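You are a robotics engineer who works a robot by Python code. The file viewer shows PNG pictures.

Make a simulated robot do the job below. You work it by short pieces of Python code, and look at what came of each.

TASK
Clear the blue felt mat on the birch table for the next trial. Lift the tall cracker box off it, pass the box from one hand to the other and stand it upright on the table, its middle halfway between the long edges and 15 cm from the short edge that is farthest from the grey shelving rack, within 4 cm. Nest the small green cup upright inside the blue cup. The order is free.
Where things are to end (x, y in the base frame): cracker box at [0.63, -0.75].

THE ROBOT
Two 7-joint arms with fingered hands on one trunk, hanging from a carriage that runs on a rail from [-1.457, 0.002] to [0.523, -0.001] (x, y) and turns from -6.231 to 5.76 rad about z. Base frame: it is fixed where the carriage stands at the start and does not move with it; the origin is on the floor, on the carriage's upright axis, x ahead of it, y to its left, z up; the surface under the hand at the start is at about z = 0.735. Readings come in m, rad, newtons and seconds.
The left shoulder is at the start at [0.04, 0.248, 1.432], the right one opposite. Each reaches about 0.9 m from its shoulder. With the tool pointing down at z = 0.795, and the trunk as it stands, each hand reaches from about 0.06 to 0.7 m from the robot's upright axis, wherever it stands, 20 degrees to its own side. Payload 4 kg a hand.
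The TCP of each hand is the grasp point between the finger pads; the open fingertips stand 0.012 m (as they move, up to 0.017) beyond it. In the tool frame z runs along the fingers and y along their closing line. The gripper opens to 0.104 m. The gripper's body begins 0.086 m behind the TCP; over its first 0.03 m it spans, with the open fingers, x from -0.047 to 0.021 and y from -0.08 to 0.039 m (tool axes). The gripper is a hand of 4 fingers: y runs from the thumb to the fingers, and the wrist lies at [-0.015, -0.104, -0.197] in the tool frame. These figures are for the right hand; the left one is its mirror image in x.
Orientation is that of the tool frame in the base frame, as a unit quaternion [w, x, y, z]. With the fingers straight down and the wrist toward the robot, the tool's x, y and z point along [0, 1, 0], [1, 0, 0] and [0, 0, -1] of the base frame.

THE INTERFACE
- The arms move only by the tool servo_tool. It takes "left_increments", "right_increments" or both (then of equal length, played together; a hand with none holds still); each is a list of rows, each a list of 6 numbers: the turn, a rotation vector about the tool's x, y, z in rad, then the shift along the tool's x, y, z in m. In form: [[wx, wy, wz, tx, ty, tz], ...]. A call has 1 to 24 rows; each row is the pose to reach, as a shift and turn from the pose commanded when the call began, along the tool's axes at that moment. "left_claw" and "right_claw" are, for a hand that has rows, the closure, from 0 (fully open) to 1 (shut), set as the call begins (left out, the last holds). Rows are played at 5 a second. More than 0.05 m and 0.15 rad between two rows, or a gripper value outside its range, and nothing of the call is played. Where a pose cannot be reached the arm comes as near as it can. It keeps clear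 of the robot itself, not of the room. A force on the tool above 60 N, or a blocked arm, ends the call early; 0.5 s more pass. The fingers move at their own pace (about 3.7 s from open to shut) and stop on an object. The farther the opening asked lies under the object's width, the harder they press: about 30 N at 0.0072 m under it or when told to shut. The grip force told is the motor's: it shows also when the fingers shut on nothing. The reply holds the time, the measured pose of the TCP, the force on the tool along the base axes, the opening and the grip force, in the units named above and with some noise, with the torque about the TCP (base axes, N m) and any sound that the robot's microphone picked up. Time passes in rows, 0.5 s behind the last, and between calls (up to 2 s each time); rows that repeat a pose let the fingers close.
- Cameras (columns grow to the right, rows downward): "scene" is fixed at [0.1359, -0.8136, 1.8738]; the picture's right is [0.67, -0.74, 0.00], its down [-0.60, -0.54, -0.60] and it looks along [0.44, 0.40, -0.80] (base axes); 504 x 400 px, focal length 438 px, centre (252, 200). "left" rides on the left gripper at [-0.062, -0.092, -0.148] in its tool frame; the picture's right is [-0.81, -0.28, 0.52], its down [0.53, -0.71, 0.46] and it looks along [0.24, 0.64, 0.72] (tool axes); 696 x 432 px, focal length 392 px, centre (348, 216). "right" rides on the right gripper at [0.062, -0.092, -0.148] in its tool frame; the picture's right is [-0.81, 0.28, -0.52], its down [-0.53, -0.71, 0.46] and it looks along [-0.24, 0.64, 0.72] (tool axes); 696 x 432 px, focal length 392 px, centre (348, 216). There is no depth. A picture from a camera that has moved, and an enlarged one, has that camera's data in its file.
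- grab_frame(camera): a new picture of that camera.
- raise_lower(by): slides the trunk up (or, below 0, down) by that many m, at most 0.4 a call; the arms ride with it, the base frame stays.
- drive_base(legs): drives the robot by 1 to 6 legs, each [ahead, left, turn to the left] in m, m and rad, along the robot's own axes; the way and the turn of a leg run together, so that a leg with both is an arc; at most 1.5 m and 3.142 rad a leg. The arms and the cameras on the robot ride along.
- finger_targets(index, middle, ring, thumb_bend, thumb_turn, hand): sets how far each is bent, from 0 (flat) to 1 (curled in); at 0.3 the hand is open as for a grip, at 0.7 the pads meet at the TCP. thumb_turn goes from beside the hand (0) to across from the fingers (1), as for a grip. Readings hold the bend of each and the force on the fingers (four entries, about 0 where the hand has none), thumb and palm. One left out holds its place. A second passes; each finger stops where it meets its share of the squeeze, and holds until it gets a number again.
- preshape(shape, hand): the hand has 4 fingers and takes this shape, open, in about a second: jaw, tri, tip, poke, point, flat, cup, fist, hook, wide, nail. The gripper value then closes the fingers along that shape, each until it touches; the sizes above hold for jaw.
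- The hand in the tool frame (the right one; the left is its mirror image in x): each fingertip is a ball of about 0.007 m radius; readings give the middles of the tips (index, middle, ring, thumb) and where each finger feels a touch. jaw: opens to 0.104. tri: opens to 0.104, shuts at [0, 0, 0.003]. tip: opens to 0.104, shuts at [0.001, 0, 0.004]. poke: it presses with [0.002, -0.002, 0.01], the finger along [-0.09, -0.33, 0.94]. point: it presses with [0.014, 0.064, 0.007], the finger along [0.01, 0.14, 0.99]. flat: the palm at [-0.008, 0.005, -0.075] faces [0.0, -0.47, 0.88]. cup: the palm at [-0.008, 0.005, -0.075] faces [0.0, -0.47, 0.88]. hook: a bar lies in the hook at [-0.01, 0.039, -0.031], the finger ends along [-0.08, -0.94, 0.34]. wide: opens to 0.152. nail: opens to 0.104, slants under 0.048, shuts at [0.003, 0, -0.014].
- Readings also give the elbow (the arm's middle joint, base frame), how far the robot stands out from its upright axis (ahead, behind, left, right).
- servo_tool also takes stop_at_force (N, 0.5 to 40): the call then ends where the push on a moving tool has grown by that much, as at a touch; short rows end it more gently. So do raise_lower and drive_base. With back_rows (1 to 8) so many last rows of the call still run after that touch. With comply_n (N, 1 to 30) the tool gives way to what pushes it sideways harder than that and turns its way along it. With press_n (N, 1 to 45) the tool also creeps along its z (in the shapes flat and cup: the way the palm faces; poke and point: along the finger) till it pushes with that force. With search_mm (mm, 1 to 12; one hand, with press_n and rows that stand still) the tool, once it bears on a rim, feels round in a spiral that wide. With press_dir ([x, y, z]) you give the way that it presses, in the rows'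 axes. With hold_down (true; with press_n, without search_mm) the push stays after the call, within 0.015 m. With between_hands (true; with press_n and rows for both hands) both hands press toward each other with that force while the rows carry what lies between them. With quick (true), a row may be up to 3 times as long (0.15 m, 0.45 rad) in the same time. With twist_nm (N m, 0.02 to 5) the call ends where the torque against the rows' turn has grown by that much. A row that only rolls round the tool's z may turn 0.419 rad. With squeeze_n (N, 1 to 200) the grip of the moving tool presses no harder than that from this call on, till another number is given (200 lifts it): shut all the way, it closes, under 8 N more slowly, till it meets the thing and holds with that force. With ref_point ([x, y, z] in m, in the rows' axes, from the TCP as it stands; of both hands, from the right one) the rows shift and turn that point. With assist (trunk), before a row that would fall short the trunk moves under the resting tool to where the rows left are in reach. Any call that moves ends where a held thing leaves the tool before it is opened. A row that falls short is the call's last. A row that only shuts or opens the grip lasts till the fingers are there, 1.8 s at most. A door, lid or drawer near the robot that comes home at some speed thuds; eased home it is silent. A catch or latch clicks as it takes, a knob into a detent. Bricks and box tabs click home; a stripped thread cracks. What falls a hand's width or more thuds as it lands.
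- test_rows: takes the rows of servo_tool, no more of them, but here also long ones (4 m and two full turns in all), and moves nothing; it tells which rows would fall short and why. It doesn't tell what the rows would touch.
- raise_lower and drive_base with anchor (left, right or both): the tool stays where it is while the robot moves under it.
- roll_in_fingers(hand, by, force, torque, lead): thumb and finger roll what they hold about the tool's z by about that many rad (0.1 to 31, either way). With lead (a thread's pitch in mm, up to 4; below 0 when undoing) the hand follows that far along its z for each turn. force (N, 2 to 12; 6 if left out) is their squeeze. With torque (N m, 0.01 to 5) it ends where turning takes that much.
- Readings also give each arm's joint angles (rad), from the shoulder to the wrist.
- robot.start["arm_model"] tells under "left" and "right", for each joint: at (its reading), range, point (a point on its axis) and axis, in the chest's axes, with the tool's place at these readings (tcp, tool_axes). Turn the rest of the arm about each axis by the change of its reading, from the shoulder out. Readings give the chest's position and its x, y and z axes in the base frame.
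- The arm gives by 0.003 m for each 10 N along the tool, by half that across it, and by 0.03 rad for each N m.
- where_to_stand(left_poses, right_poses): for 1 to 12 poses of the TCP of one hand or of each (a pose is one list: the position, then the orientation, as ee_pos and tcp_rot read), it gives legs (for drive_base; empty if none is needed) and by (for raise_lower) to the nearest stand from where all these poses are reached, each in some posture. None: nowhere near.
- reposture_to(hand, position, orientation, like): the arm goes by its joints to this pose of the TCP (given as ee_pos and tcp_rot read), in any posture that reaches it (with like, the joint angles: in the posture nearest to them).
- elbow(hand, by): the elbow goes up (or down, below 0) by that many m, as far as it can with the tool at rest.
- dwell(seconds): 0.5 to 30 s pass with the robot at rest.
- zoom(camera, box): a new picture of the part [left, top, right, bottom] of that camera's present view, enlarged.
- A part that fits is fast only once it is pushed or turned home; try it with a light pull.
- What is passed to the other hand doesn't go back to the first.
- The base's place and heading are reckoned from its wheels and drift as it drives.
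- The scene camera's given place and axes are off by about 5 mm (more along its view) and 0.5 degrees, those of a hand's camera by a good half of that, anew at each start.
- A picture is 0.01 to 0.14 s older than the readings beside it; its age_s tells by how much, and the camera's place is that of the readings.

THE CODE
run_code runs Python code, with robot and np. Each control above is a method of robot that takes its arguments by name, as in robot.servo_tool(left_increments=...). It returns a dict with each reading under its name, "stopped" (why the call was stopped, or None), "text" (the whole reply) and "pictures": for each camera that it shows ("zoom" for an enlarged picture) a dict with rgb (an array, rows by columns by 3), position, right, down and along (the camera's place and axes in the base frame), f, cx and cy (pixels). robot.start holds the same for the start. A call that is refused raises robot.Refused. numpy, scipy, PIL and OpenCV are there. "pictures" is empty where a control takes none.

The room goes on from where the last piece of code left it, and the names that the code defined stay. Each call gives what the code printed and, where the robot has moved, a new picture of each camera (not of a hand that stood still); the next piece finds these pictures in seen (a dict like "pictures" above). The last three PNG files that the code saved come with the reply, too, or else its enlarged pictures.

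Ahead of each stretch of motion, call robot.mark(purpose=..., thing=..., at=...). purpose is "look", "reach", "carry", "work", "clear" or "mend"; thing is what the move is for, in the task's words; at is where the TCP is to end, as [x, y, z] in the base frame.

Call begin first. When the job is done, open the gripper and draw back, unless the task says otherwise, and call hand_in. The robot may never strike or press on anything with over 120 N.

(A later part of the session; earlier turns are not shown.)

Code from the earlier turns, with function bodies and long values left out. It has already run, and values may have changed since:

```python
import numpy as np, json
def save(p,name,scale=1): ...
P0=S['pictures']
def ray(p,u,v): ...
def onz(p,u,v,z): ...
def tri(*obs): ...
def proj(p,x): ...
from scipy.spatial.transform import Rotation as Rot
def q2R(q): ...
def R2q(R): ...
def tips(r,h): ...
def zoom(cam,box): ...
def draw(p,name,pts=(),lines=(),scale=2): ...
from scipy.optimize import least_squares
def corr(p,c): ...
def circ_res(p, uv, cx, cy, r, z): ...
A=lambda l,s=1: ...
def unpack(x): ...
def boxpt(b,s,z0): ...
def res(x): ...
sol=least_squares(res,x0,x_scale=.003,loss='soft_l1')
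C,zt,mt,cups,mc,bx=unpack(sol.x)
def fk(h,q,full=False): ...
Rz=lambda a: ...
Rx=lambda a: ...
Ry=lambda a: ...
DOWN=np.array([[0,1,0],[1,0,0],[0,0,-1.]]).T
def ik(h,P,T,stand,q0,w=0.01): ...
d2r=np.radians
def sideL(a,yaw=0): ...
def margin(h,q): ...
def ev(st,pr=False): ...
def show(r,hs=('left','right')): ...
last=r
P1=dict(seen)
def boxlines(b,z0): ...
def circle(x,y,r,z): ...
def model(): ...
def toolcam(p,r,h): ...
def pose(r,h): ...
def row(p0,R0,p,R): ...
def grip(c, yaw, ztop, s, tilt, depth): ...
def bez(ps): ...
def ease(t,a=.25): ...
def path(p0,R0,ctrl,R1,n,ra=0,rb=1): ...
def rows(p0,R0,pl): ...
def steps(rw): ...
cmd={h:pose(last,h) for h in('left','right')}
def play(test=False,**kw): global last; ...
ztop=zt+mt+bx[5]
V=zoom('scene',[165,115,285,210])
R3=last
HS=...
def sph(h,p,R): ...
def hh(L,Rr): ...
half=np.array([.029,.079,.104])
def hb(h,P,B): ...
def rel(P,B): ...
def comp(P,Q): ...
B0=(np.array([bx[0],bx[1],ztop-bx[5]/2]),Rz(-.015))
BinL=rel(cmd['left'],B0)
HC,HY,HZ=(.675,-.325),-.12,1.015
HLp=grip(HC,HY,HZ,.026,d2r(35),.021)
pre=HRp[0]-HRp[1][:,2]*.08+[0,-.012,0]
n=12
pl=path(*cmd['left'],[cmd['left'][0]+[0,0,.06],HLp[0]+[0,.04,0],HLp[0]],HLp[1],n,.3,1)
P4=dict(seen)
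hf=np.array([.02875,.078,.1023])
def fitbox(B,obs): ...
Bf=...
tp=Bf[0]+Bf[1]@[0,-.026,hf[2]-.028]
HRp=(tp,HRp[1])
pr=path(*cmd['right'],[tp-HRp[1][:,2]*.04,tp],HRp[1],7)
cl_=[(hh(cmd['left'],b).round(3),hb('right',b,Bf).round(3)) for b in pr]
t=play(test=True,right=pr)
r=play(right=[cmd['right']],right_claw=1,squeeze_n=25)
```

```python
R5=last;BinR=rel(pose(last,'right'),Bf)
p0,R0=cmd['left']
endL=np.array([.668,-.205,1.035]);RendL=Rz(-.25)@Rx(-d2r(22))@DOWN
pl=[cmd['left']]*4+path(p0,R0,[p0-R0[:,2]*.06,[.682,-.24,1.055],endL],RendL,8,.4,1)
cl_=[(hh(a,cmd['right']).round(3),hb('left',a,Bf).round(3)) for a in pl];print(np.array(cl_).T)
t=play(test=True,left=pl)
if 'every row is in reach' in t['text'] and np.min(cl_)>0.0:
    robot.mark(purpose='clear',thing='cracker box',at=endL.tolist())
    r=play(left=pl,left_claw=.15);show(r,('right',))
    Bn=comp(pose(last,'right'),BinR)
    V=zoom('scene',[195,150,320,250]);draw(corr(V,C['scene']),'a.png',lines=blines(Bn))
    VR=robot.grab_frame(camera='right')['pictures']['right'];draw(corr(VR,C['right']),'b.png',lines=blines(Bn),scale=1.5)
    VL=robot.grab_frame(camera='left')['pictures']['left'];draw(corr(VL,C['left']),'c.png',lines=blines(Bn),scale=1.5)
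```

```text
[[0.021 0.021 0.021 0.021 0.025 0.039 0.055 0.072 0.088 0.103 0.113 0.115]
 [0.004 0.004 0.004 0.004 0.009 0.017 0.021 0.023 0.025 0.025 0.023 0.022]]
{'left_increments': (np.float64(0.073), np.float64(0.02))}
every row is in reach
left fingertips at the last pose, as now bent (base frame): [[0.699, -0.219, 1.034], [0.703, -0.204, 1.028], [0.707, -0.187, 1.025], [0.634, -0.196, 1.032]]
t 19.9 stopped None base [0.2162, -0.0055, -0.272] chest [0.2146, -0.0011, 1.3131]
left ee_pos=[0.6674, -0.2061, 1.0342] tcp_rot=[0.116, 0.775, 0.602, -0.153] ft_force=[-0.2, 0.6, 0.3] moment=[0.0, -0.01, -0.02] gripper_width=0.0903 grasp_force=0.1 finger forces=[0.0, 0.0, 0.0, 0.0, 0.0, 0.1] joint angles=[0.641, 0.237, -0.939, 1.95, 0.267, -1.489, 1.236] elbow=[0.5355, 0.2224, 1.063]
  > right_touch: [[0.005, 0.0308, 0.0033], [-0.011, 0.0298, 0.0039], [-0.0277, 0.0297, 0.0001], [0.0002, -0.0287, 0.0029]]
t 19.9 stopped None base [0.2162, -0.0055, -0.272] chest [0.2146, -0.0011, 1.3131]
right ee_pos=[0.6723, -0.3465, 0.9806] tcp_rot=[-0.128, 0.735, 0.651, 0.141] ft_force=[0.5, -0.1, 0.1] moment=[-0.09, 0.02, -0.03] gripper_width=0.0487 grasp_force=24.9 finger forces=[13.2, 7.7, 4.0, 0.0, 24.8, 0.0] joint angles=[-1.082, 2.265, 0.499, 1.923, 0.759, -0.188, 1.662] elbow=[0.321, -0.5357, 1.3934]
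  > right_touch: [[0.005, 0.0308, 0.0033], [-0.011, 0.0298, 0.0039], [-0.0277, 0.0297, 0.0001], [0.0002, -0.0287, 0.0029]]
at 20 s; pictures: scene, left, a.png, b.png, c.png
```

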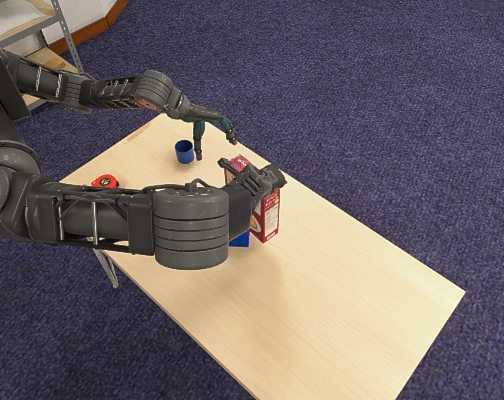

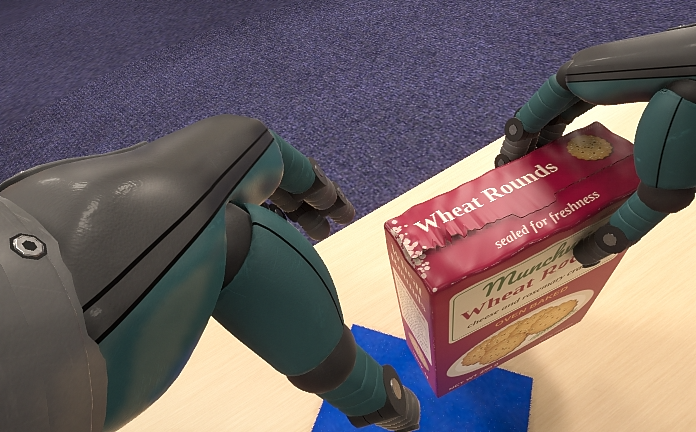

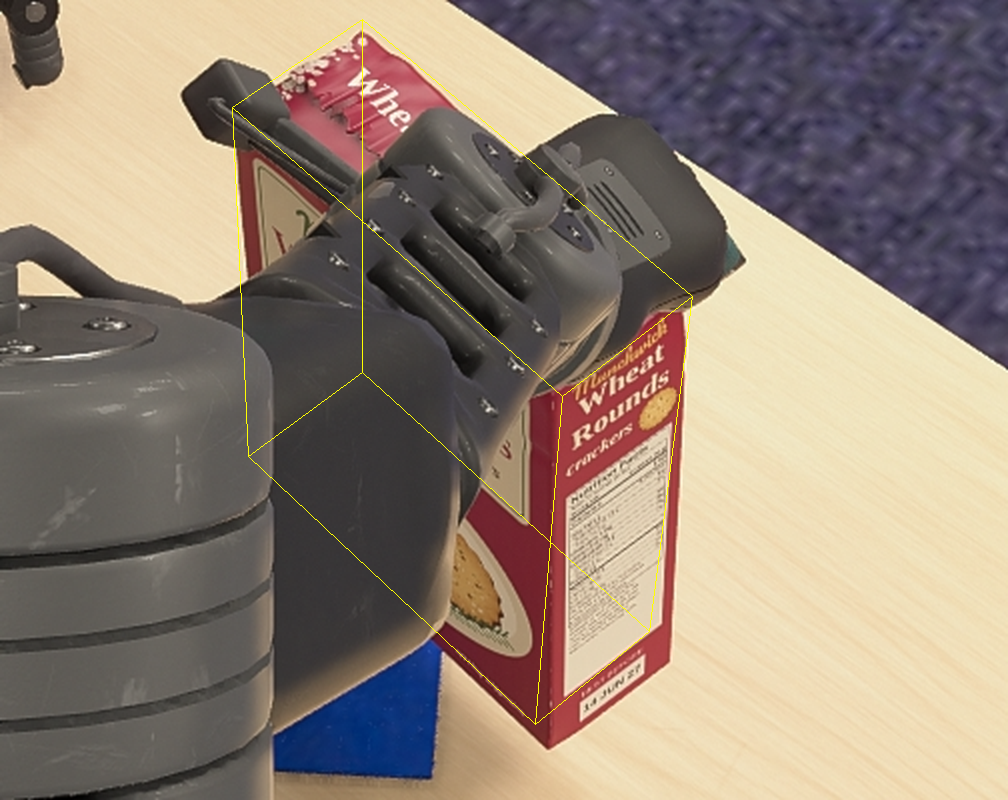

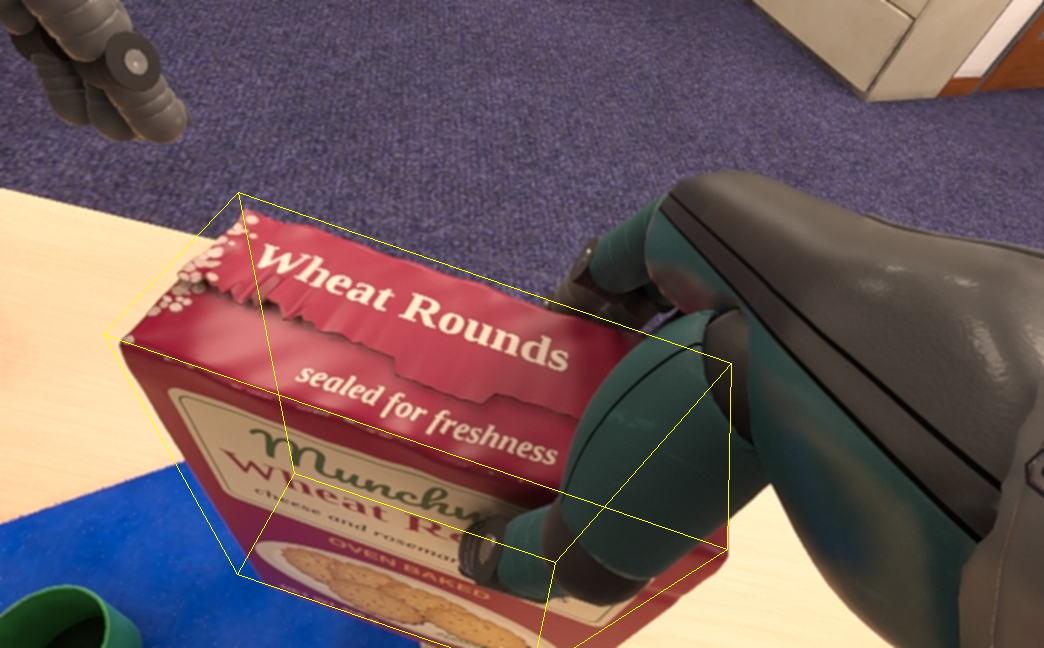

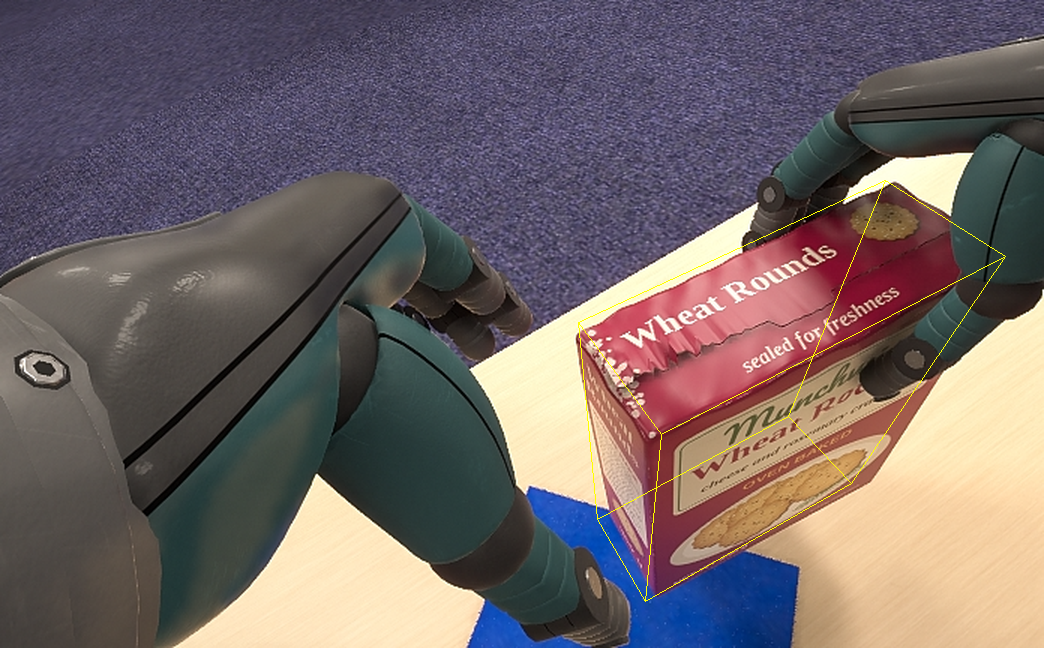

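```python
R6=last
Bf=fitbox(Bn,[('left',VL,(1,-1,1),A((895,183),1.5)),('left',VL,(1,1,1),A((577,334),1.5)),('left',VL,(-1,1,1),A((651,441),1.5)),('left',VL,(-1,1,-1),A((657,597),1.5)),('left',VL,(-1,-1,-1),A((872,479),1.5)),('right',VR,(1,1,1),A((246,208),1.5)),('right',VR,(-1,1,1),A((119,343),1.5)),('scene',V,(1,1,1),A((362,30),2)),('scene',V,(-1,-1,-1),A((550,749),2)),('scene',V,(1,-1,-1),A((669,662),2))])
print(Bf[0],Rot.from_matrix(Bf[1]).as_euler('ZYX',degrees=True))
BinR=rel(pose(last,'right'),Bf)
sc=corr(P0['scene'],C['scene'])
for uv in [(179,102),(465,292),(43,192),(257,399),(396,399)]: print(uv,onz(sc,*uv,zt))
def handfor(B,Q): R=B[1]@Q[1].T;return B[0]-R@Q[0],R
for yaw in(-20,-26,-35):
    Bt=(np.array([.63,-.75,zt+hf[2]+.02]),Rz(d2r(yaw)));E=handfor(Bt,BinR)
    p0=cmd['right'][0]
    pr=path(*cmd['right'],[p0+[0,-.15,.01],E[0]+[0,.02,.065],E[0]],E[1],16,0,.9)
    print(yaw,E[0]);t=play(test=True,right=pr)
    q,e,pts=ik('right',E[0]-[0,0,.025],E[1],(.2146,-.273,1.313),np.array(last['right_joint angles']));print(q,e)
print(last['text'])
```

```text
box shift [-0.0015 -0.0054 -0.0035] turn deg [-3.7806  0.2522 -2.2445] res mm 2.26
[ 0.6749 -0.3246  0.9046] [-7.3361  0.2185 -1.4225]
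(179, 102) [0.9325 0.2896 0.7384]
(465, 292) [ 0.9236 -0.901   0.7384]
(43, 192) [0.3328 0.296  0.7384]
(257, 399) [ 0.3266 -0.6516  0.7384]
(396, 399) [ 0.5508 -0.9024  0.7384]
-20 [ 0.6218 -0.7724  0.9362]
{'right_increments': (np.float64(0.021), np.float64(0.037))}
right hand would fall short: row 12, 13, 14, 15, 16 (row 12: joint 1 at its end (1 is at the shoulder); short by 0.017 m and 0.0 rad; another posture of the arm reaches the last pose; with assist the robot looks for a place from which the rows are in reach)
right fingertips at the last pose, as now bent (base frame): [[0.655, -0.777, 0.933], [0.651, -0.791, 0.927], [0.645, -0.807, 0.924], [0.589, -0.759, 0.933]]
[-1.1519  2.179   0.0002  1.0967  0.7035  0.5577  1.8366] 0.713563919363533
-26 [ 0.6195 -0.7714  0.9362]
{'right_increments': (np.float64(0.03), np.float64(0.037))}
right hand would fall short: row 13, 14, 15, 16 (row 13: joint 1 at its end (1 is at the shoulder); short by 0.029 m and 0.017 rad; another posture of the arm reaches the last pose; with assist the robot looks for a place from which the rows are in reach)
right fingertips at the last pose, as now bent (base frame): [[0.652, -0.779, 0.933], [0.646, -0.793, 0.927], [0.639, -0.808, 0.924], [0.588, -0.754, 0.932]]
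[-1.1519  2.1763  0.0003  1.1177  0.7584  0.494   1.8595] 0.6153236156226828
-35 [ 0.6162 -0.7695  0.9362]
{'right_increments': (np.float64(0.045), np.float64(0.037))}
right hand would fall short: row 14, 15, 16 (row 14: joint 1 at its end (1 is at the shoulder); short by 0.024 m and 0.017 rad; another posture of the arm reaches the last pose; with assist the robot looks for a place from which the rows are in reach)
right fingertips at the last pose, as now bent (base frame): [[0.647, -0.782, 0.933], [0.639, -0.795, 0.927], [0.63, -0.809, 0.924], [0.588, -0.748, 0.933]]
[-1.1519  2.1769  0.0003  1.1527  0.8647  0.3932  1.8717] 0.4744721736518481
time: 19.9
left_ee_pos: [0.6674, -0.2061, 1.0342]
left_tcp_rot: [0.116, 0.775, 0.602, -0.153]
left_ft_force: [-0.2, 0.6, 0.3]
left_moment: [0.0, -0.01, -0.02]
left_gripper_width: 0.0903
left_grasp_force: 0.1
left_shape: jaw
left_bend: [0.35, 0.36, 0.36, 0.36, 0.98]
left_finger forces: [0.0, 0.0, 0.0, 0.0, 0.0, 0.1]
left_fingertips: [[-0.0052, 0.0521, 0.0055], [0.0114, 0.0515, 0.0038], [0.0288, 0.052, -0.0007], [0.0004, -0.0522, 0.0028]]
left_joint angles: [0.641, 0.237, -0.939, 1.95, 0.267, -1.489, 1.236]
left_elbow: [0.5355, 0.2224, 1.063]
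right_ee_pos: [0.6723, -0.3465, 0.9806]
right_tcp_rot: [-0.128, 0.735, 0.651, 0.141]
right_ft_force: [0.5, -0.1, 0.1]
right_moment: [-0.09, 0.02, -0.03]
right_gripper_width: 0.0487
right_grasp_force: 24.9
right_shape: jaw
right_bend: [0.49, 0.49, 0.49, 0.55, 1.0]
right_finger forces: [13.2, 7.7, 4.0, 0.0, 24.8, 0.0]
right_fingertips: [[0.0052, 0.034, 0.0048], [-0.0117, 0.0358, 0.0042], [-0.028, 0.0351, 0.0], [0.0005, -0.0344, 0.0029]]
right_touch: [[0.005, 0.0308, 0.0033], [-0.011, 0.0298, 0.0039], [-0.0277, 0.0297, 0.0001], [0.0002, -0.0287, 0.0029]]
right_joint angles: [-1.082, 2.265, 0.499, 1.923, 0.759, -0.188, 1.662]
right_elbow: [0.321, -0.5357, 1.3934]
left joints allow a turn about the tool's z of: [4.014, -1.745]
trunk travel left (down, up): [-0.434, 0.329]
robot x, y, heading: [0.2162, -0.0055, -0.272]
stands out: [0.605, 0.094, 0.371, 0.572]
chest position: [0.2146, -0.0011, 1.3131]
chest axes: [[0.9628, -0.2703, -0.0003], [0.2703, 0.9628, 0.0001], [0.0002, -0.0001, 1.0]]
at 20 s; pictures: scene
```

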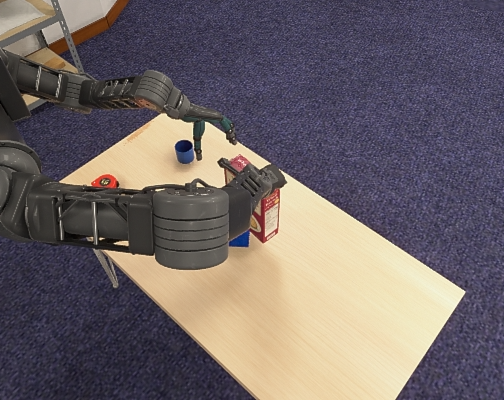

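```python
for yaw in(-50,-65,-78,-90):
    Bt=(np.array([.63,-.75,zt+hf[2]+.018]),Rz(d2r(yaw)));E=handfor(Bt,BinR)
    p0=cmd['right'][0]
    pr=path(*cmd['right'],[p0+[0,-.15,.03],E[0]+[0,.02,.075],E[0]],E[1],18,0,.88)
    pr2=pr+[(E[0]-[0,0,d],E[1]) for d in(.01,.02,.03,.05)]
    print(yaw,E[0]);t=play(test=True,right=pr2)
    q,e,pts=ik('right',E[0]-[0,0,.02],E[1],(.2146,-.273,1.313),np.array(last['right_joint angles']));print(q,e)
```

```text
-50 [ 0.6117 -0.7653  0.9342]
{'right_increments': (np.float64(0.063), np.float64(0.033))}
right hand would fall short: row 17, 18, 19, 20, 21, 22 (row 17: joint 1 at its end (1 is at the shoulder); short by 0.008 m and 0.0 rad; another posture of the arm reaches the last pose; with assist the robot looks for a place from which the rows are in reach)
right fingertips at the last pose, as now bent (base frame): [[0.637, -0.786, 0.881], [0.627, -0.796, 0.875], [0.614, -0.807, 0.872], [0.589, -0.737, 0.881]]
[-1.1519  2.1942  0.0007  1.2148  1.1935  0.2199  1.7533] 0.24880668057059108
-65 [ 0.6083 -0.76    0.9342]
{'right_increments': (np.float64(0.085), np.float64(0.032))}
right hand would fall short: row 19, 20, 21, 22 (row 19: joint 1 at its end (1 is at the shoulder); short by 0.006 m and 0.0 rad; another posture of the arm reaches the last pose; with assist the robot looks for a place from which the rows are in reach)
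right fingertips at the last pose, as now bent (base frame): [[0.628, -0.787, 0.881], [0.615, -0.794, 0.875], [0.599, -0.801, 0.872], [0.594, -0.727, 0.881]]
[-1.1519  2.1529  0.1057  1.2964  0.0673 -0.097   3.002 ] 0.11585189965251344
-78 [ 0.6066 -0.7549  0.9342]
{'right_increments': (np.float64(0.104), np.float64(0.032))}
right hand would fall short: row 21, 22 (row 21: joint 1, 7 at its end (1 is at the shoulder); short by 0.011 m and 0.0 rad; another posture of the arm reaches the last pose; with assist the robot looks for a place from which the rows are in reach)
right fingertips at the last pose, as now bent (base frame): [[0.619, -0.785, 0.881], [0.605, -0.789, 0.875], [0.588, -0.793, 0.872], [0.599, -0.72, 0.881]]
[-1.1519  2.2756  0.0178  1.3543  0.4113 -0.2506  2.9807] 0.040888239650177384
-90 [ 0.6061 -0.7499  0.9342]
{'right_increments': (np.float64(0.121), np.float64(0.032))}
right hand would fall short: row 21, 22 (row 21: joint 1 at its end (1 is at the shoulder); short by 0.011 m and 0.0 rad; another posture of the arm reaches the last pose; with assist the robot looks for a place from which the rows are in reach)
right fingertips at the last pose, as now bent (base frame): [[0.612, -0.782, 0.881], [0.597, -0.784, 0.875], [0.58, -0.784, 0.872], [0.606, -0.715, 0.881]]
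[-1.1519  2.348   0.0101  1.3986  0.7303 -0.3957  2.9066] 0.04112090965570758
at 20 s; pictures: scene
```

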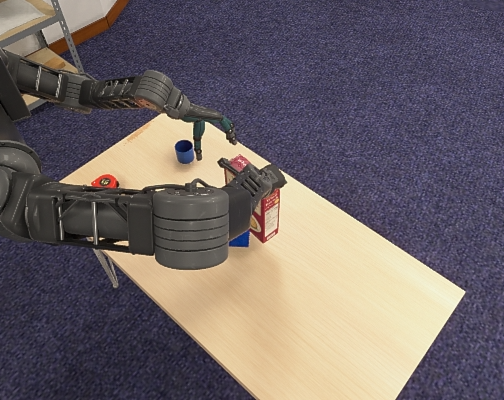

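```python
Bt=(np.array([.63,-.75,zt+hf[2]+.042]),Rz(d2r(-55)));E=handfor(Bt,BinR)
p0=cmd['right'][0];n=16
pr=path(*cmd['right'],[p0+[0,-.15,.005],E[0]+[0,.08,.03],E[0]],E[1],n,0,.9)
RC=Rz(-.35)@DOWN;g=cups['g']
endL=np.array([g[0],g[1],.885])
pl=[cmd['left']]*3+path(*cmd['left'],[[.625,-.165,1.01],endL+[0,0,.06],endL],RC,n-3,0,.9)
cl_=[(hh(a,b).round(3),hb('left',a,comp(b,BinR)).round(3)) for a,b in zip(pl,pr)];print(np.array(cl_).T)
t=play(test=True,left=pl,right=pr)
if 'every row is in reach' in t['text'] and np.min(cl_)>.015:
    robot.mark(purpose='carry',thing='cracker box',at=(E[0]-[0,0,.042]).tolist())
    r=play(left=pl,right=pr)
    Bn=comp(pose(last,'right'),BinR);print(Bn[0])
    V=zoom('scene',[310,240,460,360]);draw(corr(V,C['scene']),'a.png',lines=blines(Bn))
    VR=robot.grab_frame(camera='right')['pictures']['right'];draw(corr(VR,C['right']),'b.png',lines=blines(Bn),scale=1.5)
```

```text
[[0.12  0.135 0.152 0.175 0.203 0.232 0.261 0.29  0.318 0.346 0.373 0.401 0.427 0.446 0.459 0.463]
 [0.031 0.041 0.062 0.092 0.126 0.165 0.207 0.251 0.293 0.335 0.376 0.415 0.449 0.471 0.484 0.488]]
{'left_increments': (np.float64(0.045), np.float64(0.018)), 'right_increments': (np.float64(0.077), np.float64(0.035))}
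every row is in reach
left fingertips at the last pose, as now bent (base frame): [[0.656, -0.18, 0.88], [0.661, -0.164, 0.881], [0.667, -0.149, 0.885], [0.56, -0.139, 0.882]]
right fingertips at the last pose, as now bent (base frame): [[0.634, -0.787, 0.955], [0.623, -0.796, 0.949], [0.609, -0.806, 0.946], [0.591, -0.734, 0.954]]
t 24.1 stopped None base [0.2162, -0.0055, -0.272] chest [0.2147, -0.0009, 1.3136]
left ee_pos=[0.6089, -0.1577, 0.8861] tcp_rot=[0.0, 0.819, 0.574, -0.001] ft_force=[0.8, 0.5, -0.6] moment=[0.02, 0.02, 0.0] gripper_width=0.0903 grasp_force=0.0 finger forces=[0.0, 0.0, 0.0, 0.0, 0.0, 0.0] joint angles=[0.555, 0.295, -1.255, 1.873, 0.021, -1.517, 1.21] elbow=[0.5064, 0.2431, 1.0475]
right ee_pos=[0.6096, -0.7612, 0.9572] tcp_rot=[-0.063, 0.933, 0.298, 0.19] ft_force=[-0.8, 1.1, 0.3] moment=[-0.05, 0.1, 0.02] gripper_width=0.0483 grasp_force=25.4 finger forces=[13.0, 7.8, 3.7, 0.0, 24.5, 0.0] joint angles=[-1.08, 2.248, -0.07, 1.227, 1.105, 0.192, 1.962] elbow=[0.2999, -0.548, 1.3812]
  > right_touch: [[0.0048, 0.0308, 0.0042], [-0.0107, 0.0297, 0.0039], [-0.0262, 0.0307, -0.0001], [-0.0015, -0.0294, 0.0025]]
[ 0.6287 -0.7475  0.8816]
at 24 s; pictures: scene, right, left, a.png, b.png
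```

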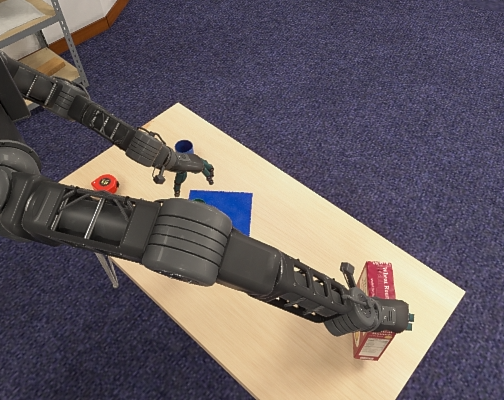

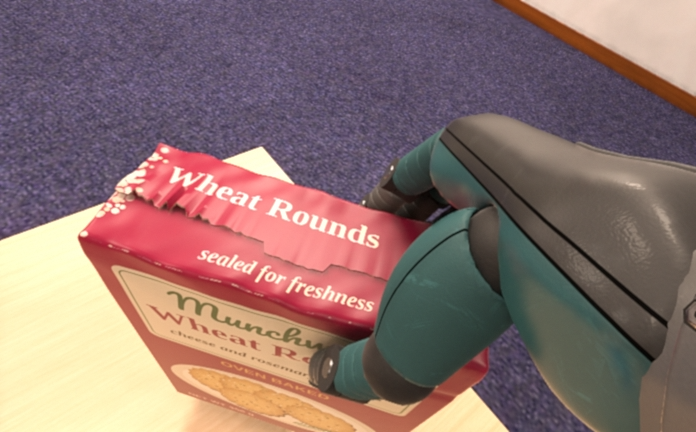

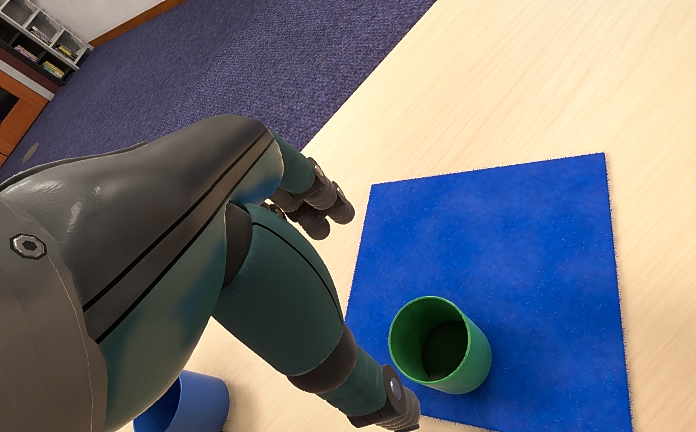

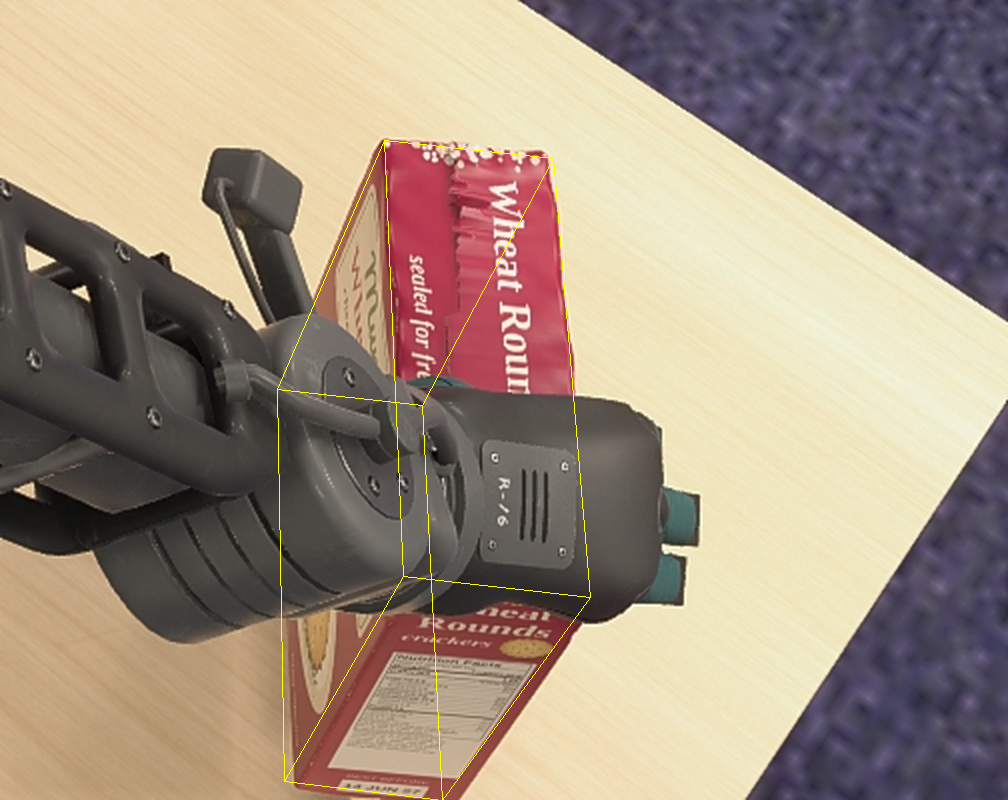

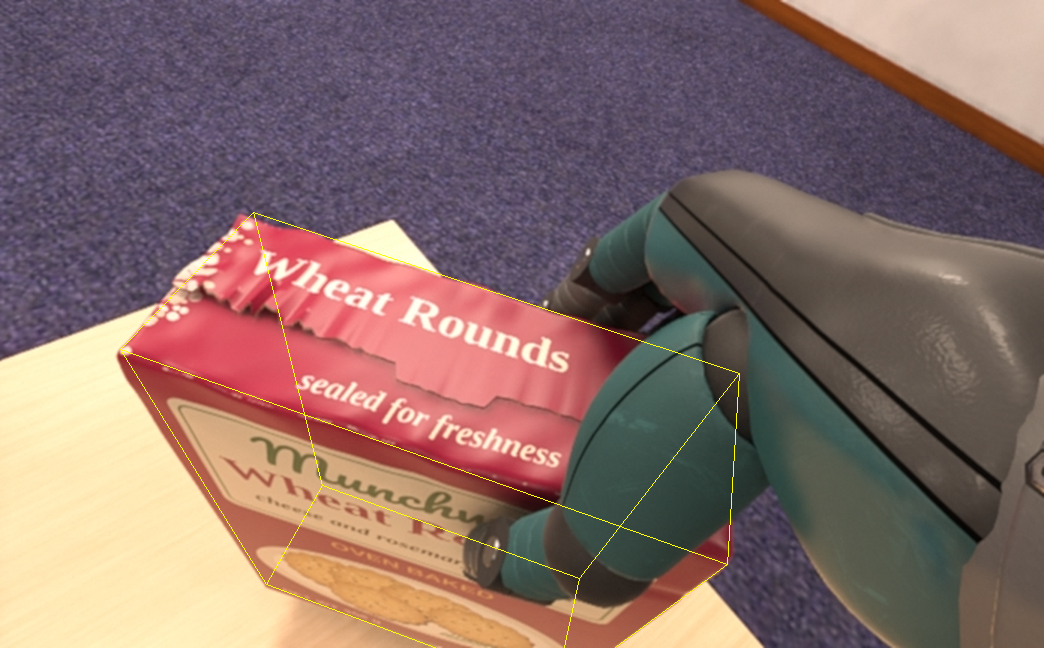

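```python
P7=dict(seen);R7=last
GL7=zoom('left',[355,287,530,400])
r=robot.raise_lower(by=-0.046,stop_at_force=4);last=r;show(r)
V=zoom('scene',[310,245,460,370])
```

```text
t 27.6 stopped None base [0.2162, -0.0055, -0.272] chest [0.2149, -0.001, 1.2659]
left ee_pos=[0.6098, -0.1568, 0.8402] tcp_rot=[0.0, 0.819, 0.574, -0.001] ft_force=[0.0, -0.1, -0.3] moment=[0.01, -0.02, 0.04] gripper_width=0.0903 grasp_force=0.1 finger forces=[0.1, 0.0, 0.1, 0.1, 0.1, 0.0] joint angles=[0.559, 0.295, -1.257, 1.871, 0.023, -1.518, 1.211] elbow=[0.5066, 0.2464, 0.9996]
right ee_pos=[0.611, -0.7623, 0.9125] tcp_rot=[-0.062, 0.933, 0.299, 0.189] ft_force=[-0.5, 0.2, -0.5] moment=[-0.06, 0.07, -0.01] gripper_width=0.0483 grasp_force=25.4 finger forces=[13.1, 7.7, 3.5, 0.1, 24.3, 0.1] joint angles=[-1.073, 2.239, -0.063, 1.229, 1.065, 0.182, 1.99] elbow=[0.3006, -0.5495, 1.3352]
  > right_touch: [[0.005, 0.0293, 0.0045], [-0.011, 0.03, 0.0041], [-0.0274, 0.0301, -0.0004], [0.0001, -0.0289, 0.0028]]
at 28 s; pictures: scene, right, left, 061_zoom.png, 063_zoom.png
```

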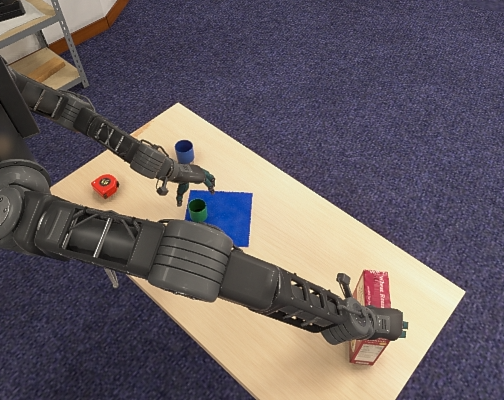

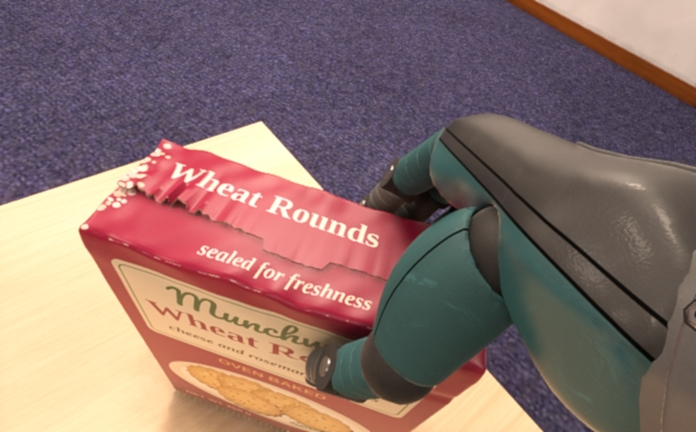

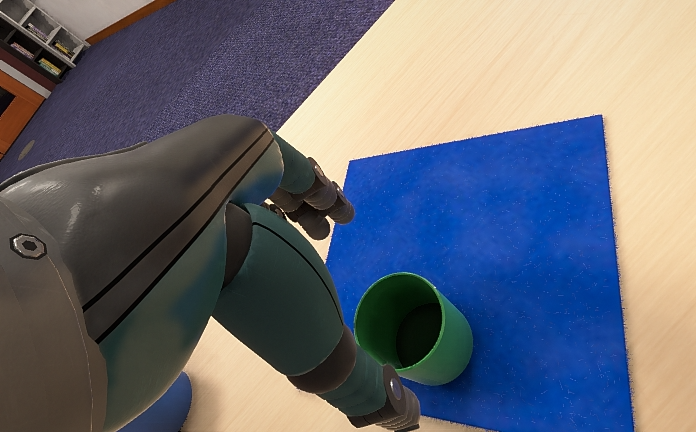

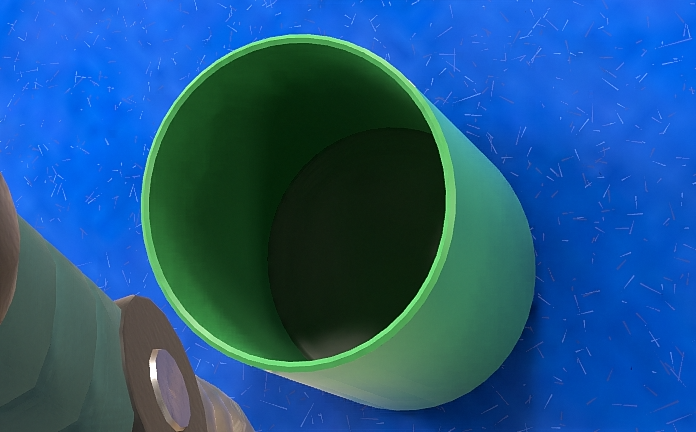

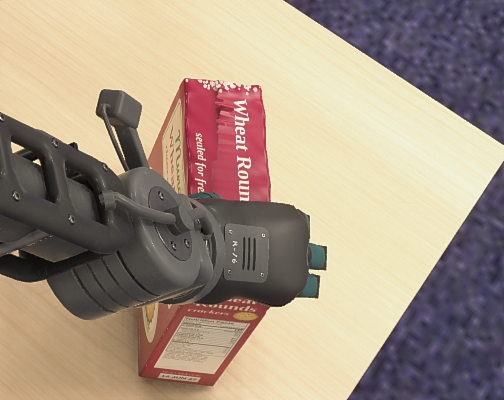

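```python
P8=dict(seen);R8=last
GL8=zoom('left',[310,262,520,395])
for h in cmd: cmd[h]=(cmd[h][0]-[0,0,.046],cmd[h][1])
p0,R0=cmd['right']
r=play(right=[(p0-[0,0,d],R0) for d in(.0015,.003,.0045)],stop_at_force=4)
```

```text
t 29.0 stopped stopped in row 3 (right hand): the force on the tool changed by as much as was asked; the commanded pose now lies on the row's line, as far along as the tool got base [0.2162, -0.0055, -0.272] chest [0.215, -0.0014, 1.2658]
right ee_pos=[0.6098, -0.7627, 0.9117] tcp_rot=[-0.062, 0.933, 0.299, 0.189] ft_force=[0.5, -0.7, 0.0] moment=[-0.08, 0.04, 0.04] gripper_width=0.0483 grasp_force=24.5 finger forces=[13.5, 8.1, 3.5, 0.0, 24.5, 0.0] joint angles=[-1.075, 2.236, -0.056, 1.229, 1.065, 0.18, 1.984] elbow=[0.3004, -0.55, 1.3331]
  > right_touch: [[0.0054, 0.0298, 0.0044], [-0.0107, 0.0304, 0.0041], [-0.0274, 0.0299, 0.0005], [0.0011, -0.0282, 0.0031]]
at 29 s; pictures: scene, 065_zoom.png
```

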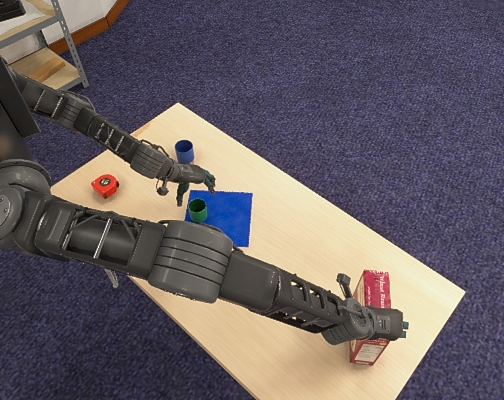

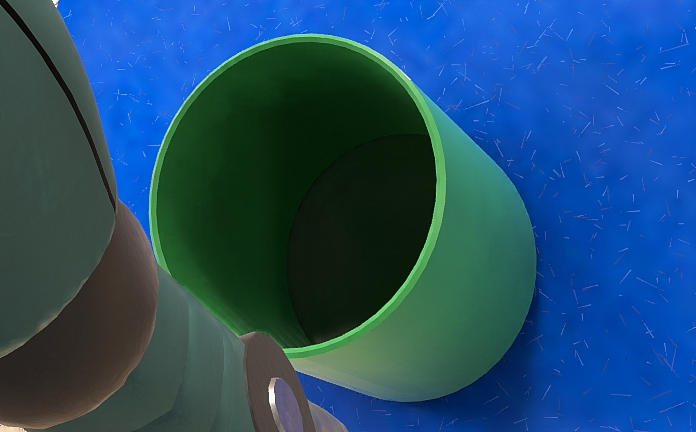

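```python
Bs=comp(pose(last,'right'),BinR);Bs=(np.array([Bs[0][0],Bs[0][1],.8385]),Bs[1])
p0,R0=cmd['right'];endR=np.array([.545,-.735,1.02])
pr=[cmd['right']]*5+path(p0,R0,[p0+[0,0,.06],p0+[-.01,0,.1],endR],R0,8)
cl_=[hb('right',a,Bs).round(3) for a in pr];print(np.array(cl_))
t=play(test=True,right=pr)
if 'every row is in reach' in t['text'] and np.min(cl_)>0:
    robot.mark(purpose='clear',thing='cracker box',at=endR.tolist())
    r=play(right=pr,right_claw=0)
    V=zoom('scene',[310,245,480,385]);draw(corr(V,C['scene']),'a.png',lines=blines(Bs))
```

```text
[0.003 0.003 0.003 0.003 0.003 0.007 0.016 0.02  0.028 0.04  0.051 0.056 0.057]
{'right_increments': (np.float64(0.0), np.float64(0.024))}
every row is in reach
right fingertips at the last pose, as now bent (base frame): [[0.569, -0.758, 1.016], [0.557, -0.767, 1.01], [0.544, -0.778, 1.007], [0.526, -0.705, 1.016]]
t 33.7 stopped None base [0.2162, -0.0055, -0.272] chest [0.215, -0.0012, 1.2659]
right ee_pos=[0.5444, -0.7332, 1.0185] tcp_rot=[-0.064, 0.933, 0.299, 0.191] ft_force=[-0.7, 0.4, -0.3] moment=[0.0, 0.01, 0.01] gripper_width=0.1032 grasp_force=0.1 finger forces=[0.0, 0.1, 0.1, 0.0, 0.1, 0.0] joint angles=[-0.468, 2.311, -0.51, 1.627, 1.002, 0.171, 2.007] elbow=[0.231, -0.525, 1.4379]
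at 34 s; pictures: scene, right, a.png
```

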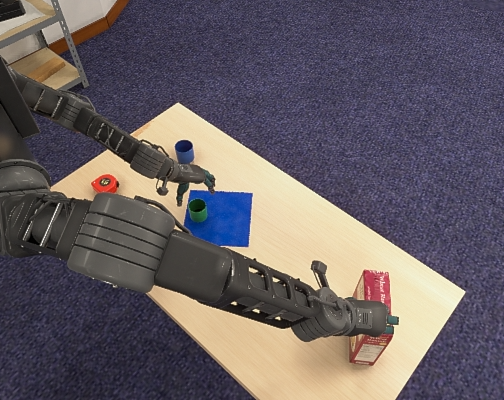

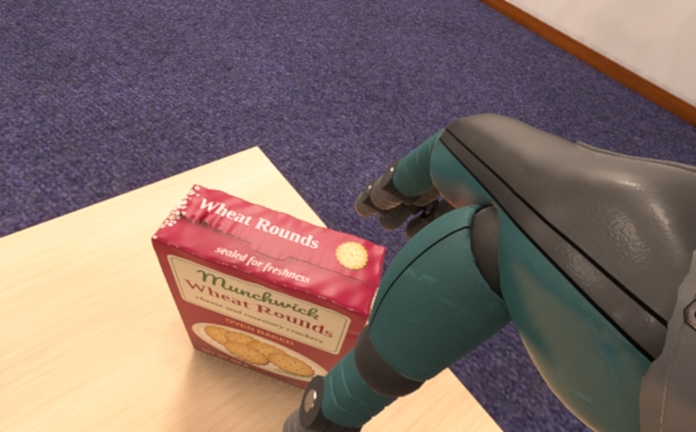

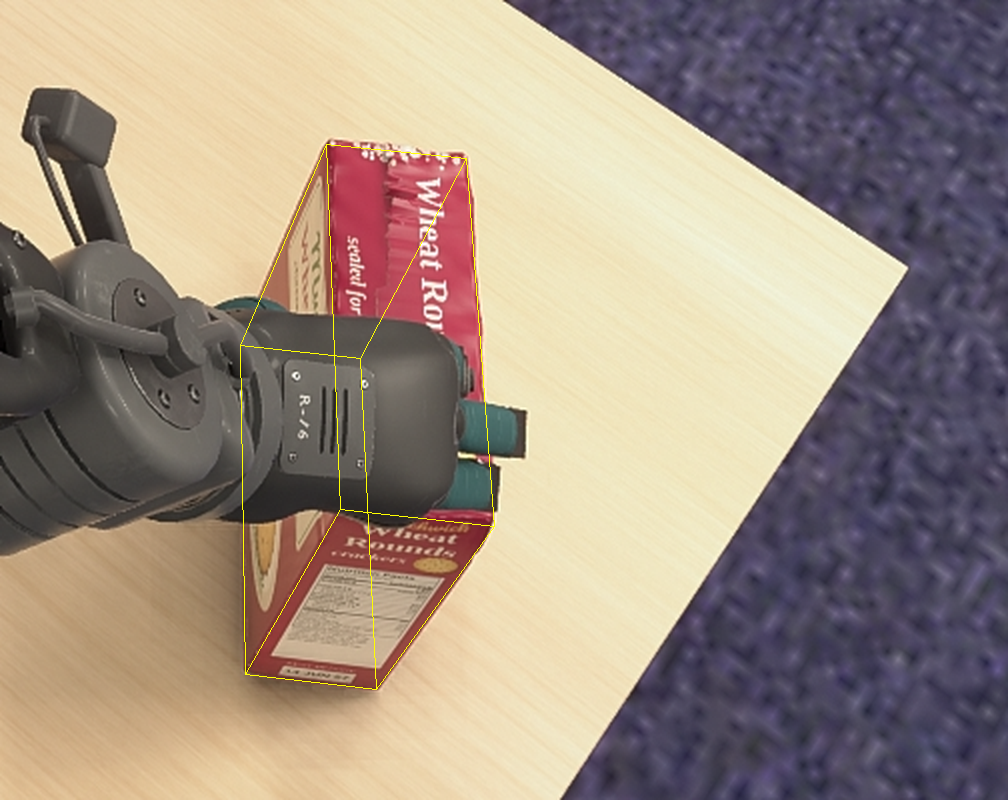

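```python
circ2=[('left',GL7,'g',1,A([(141,205),(160,128),(215,63),(300,34),(380,56),(430,105),(456,200),(440,275),(385,340),(295,372),(220,350),(165,290)])),
('left',GL7,'g',0,A([(505,180),(528,220),(535,265),(520,332),(470,389),(400,410)])),
('left',GL8,'g',1,A([(149,210),(170,125),(230,58),(310,34),(385,56),(430,110),(446,185),(425,267),(370,332),(300,357)])),
('left',GL8,'g',0,A([(515,185),(537,262),(520,332),(470,385),(410,402)]))]
def shifted(p,d): q=dict(p);q['position']=np.array(p['position'])+d;return q
def res2(x):
    r=list(res(x[:40]));C,zt,mt,cups,mc,b=unpack(x);dr=x[40:43];D=x[43:45];d7=x[45:48];d8=x[48:51]
    r+=list(dr/[.003,.003,.0005])+list(d7/.0005)+list(d8/.0005)+[(zt-.7352)/.0015]
    for cam,p,k,top,uv in circ2:
        c=cups[k];r+=list(circ_res(shifted(corr(p,C[cam]),dr+(d7 if p is GL7 else d8)),uv,c[0],c[1],c[2],zt+mt+top*c[3])/.35)
    for p,d,X,uv in[(P7['left'],d7,D,(371,185)),(P7['left'],d7,mc[2],(604,153)),(P8['left'],d8,D,(349,160)),(P8['left'],d8,mc[2],(602,115)),(P1['left'],0,mc[2],(679.5,253))]:
        r+=list((proj(shifted(corr(p,C['left']),dr+d),[*X,zt+mt])-uv)/1.)
    r+=list((proj(shifted(corr(P1['right'],C['right']),dr),[*mc[2],zt+mt])-(219,192))/1.)
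    return np.array(r)
sol2=least_squares(res2,np.r_[sol.x,0,0,0,.787,-.222,np.zeros(6)],x_scale=.003,loss='soft_l1')
C,zt,mt,cups,mc,bx=unpack(sol2.x);dr=sol2.x[40:43]
print(np.sqrt(np.mean(sol2.fun**2)),np.abs(sol2.fun).max());print(C,zt,mt,cups,sol2.x[40:],sep='\n')
g=cups['g'];gz=zt+mt+g[3]-dr[2];gxy=g[:2]-dr[:2];print('green in robot coords',gxy,gz)
robot.mark(purpose='reach',thing='small green cup',at=[float(gxy[0]),float(gxy[1]),float(gz-.003)])
r=robot.preshape(shape='tri',hand='left');last=r;show(r,('left',));print(r['left_fingertips'],r['left_bend'])
```

```text
0.678471850654841 3.7575111357784294
{'scene': array([-0.0011, -0.0063, -0.0018, -0.0005, -0.0014,  0.0035]), 'left': array([-0.0047,  0.0002,  0.0007, -0.0024,  0.004 , -0.0013]), 'right': array([-0.0026, -0.0009,  0.0045, -0.0044,  0.0017, -0.0018])}
0.7362163258641454
0.002755467209821946
{'g': array([ 0.6104, -0.1582,  0.0275,  0.0522]), 'b': array([0.7524, 0.0567, 0.0312, 0.0563])}
[-0.0005 -0.0016 -0.      0.7885 -0.2223  0.0001 -0.0002  0.0007 -0.0003 -0.0003 -0.0007]
green in robot coords [ 0.6109 -0.1566] 0.7912052718686184
t 34.6 stopped None base [0.2162, -0.0055, -0.272] chest [0.215, -0.0012, 1.2659]
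left ee_pos=[0.6098, -0.157, 0.8403] tcp_rot=[0.0, 0.819, 0.574, -0.001] ft_force=[-0.6, 0.1, 0.3] moment=[-0.02, 0.02, -0.02] gripper_width=0.0966 grasp_force=0.1 finger forces=[0.0, 0.0, 0.1, 0.1, 0.0, 0.0] joint angles=[0.559, 0.297, -1.257, 1.873, 0.023, -1.518, 1.211] elbow=[0.5066, 0.2464, 0.9996]
[[-0.0088, 0.0585, 0.0028], [0.0089, 0.0587, 0.0044], [0.0243, -0.0065, -0.0517], [0.0003, -0.0584, 0.0021]] [0.31, 0.31, 0.93, 0.34, 0.97]
at 35 s; pictures: scene, left
```

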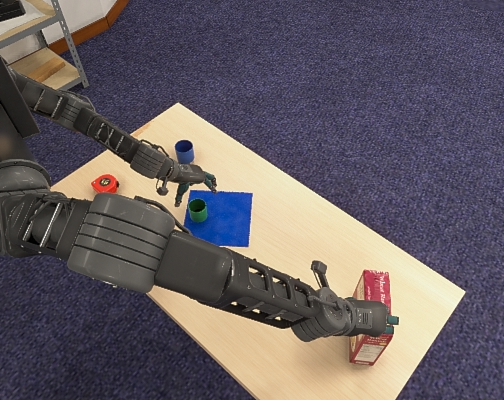

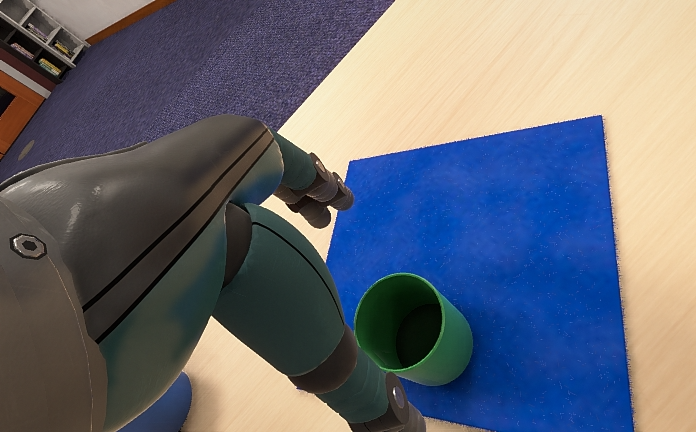

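```python
tp=np.array([gxy[0],gxy[1],gz-.003])
cmd['left']=(np.array(last['left_ee_pos']),cmd['left'][1])
pl=path(*cmd['left'],[tp+[0,0,.02],tp],RC,6)
r=play(left=pl,left_claw=.27);print(r['left_fingertips'])
def cuplines(k,dz=0):
    c=cups[k];z0=zt+(mt if k=='g' else 0);return [circle(*c[:3],z0+c[3]),circle(*c[:3],z0)]
VL=zoom('left',[250,170,520,390]);draw(shifted(corr(VL,C['left']),dr),'a.png',pts=list(tips(last,'left')+dr),lines=cuplines('g'),scale=1.5)
V=zoom('scene',[160,170,236,232]);draw(corr(V,C['scene']),'b.png',pts=list(tips(last,'left')+dr),lines=cuplines('g'))
```

```text
t 36.5 stopped None base [0.2162, -0.0055, -0.272] chest [0.215, -0.0012, 1.2659]
left ee_pos=[0.6104, -0.1583, 0.7867] tcp_rot=[0.0, 0.819, 0.574, -0.001] ft_force=[0.5, 0.6, 0.4] moment=[0.02, 0.04, 0.05] gripper_width=0.0755 grasp_force=0.1 finger forces=[0.1, 0.1, 0.0, 0.0, 0.0, 0.0] joint angles=[0.51, 0.288, -1.285, 1.752, -0.037, -1.393, 1.241] elbow=[0.4945, 0.2444, 0.9913]
[[-0.008, 0.0452, 0.0044], [0.0092, 0.0451, 0.0036], [0.0244, -0.0069, -0.0551], [-0.0002, -0.0456, 0.0031]]
at 37 s; pictures: scene, left, a.png, b.png
```

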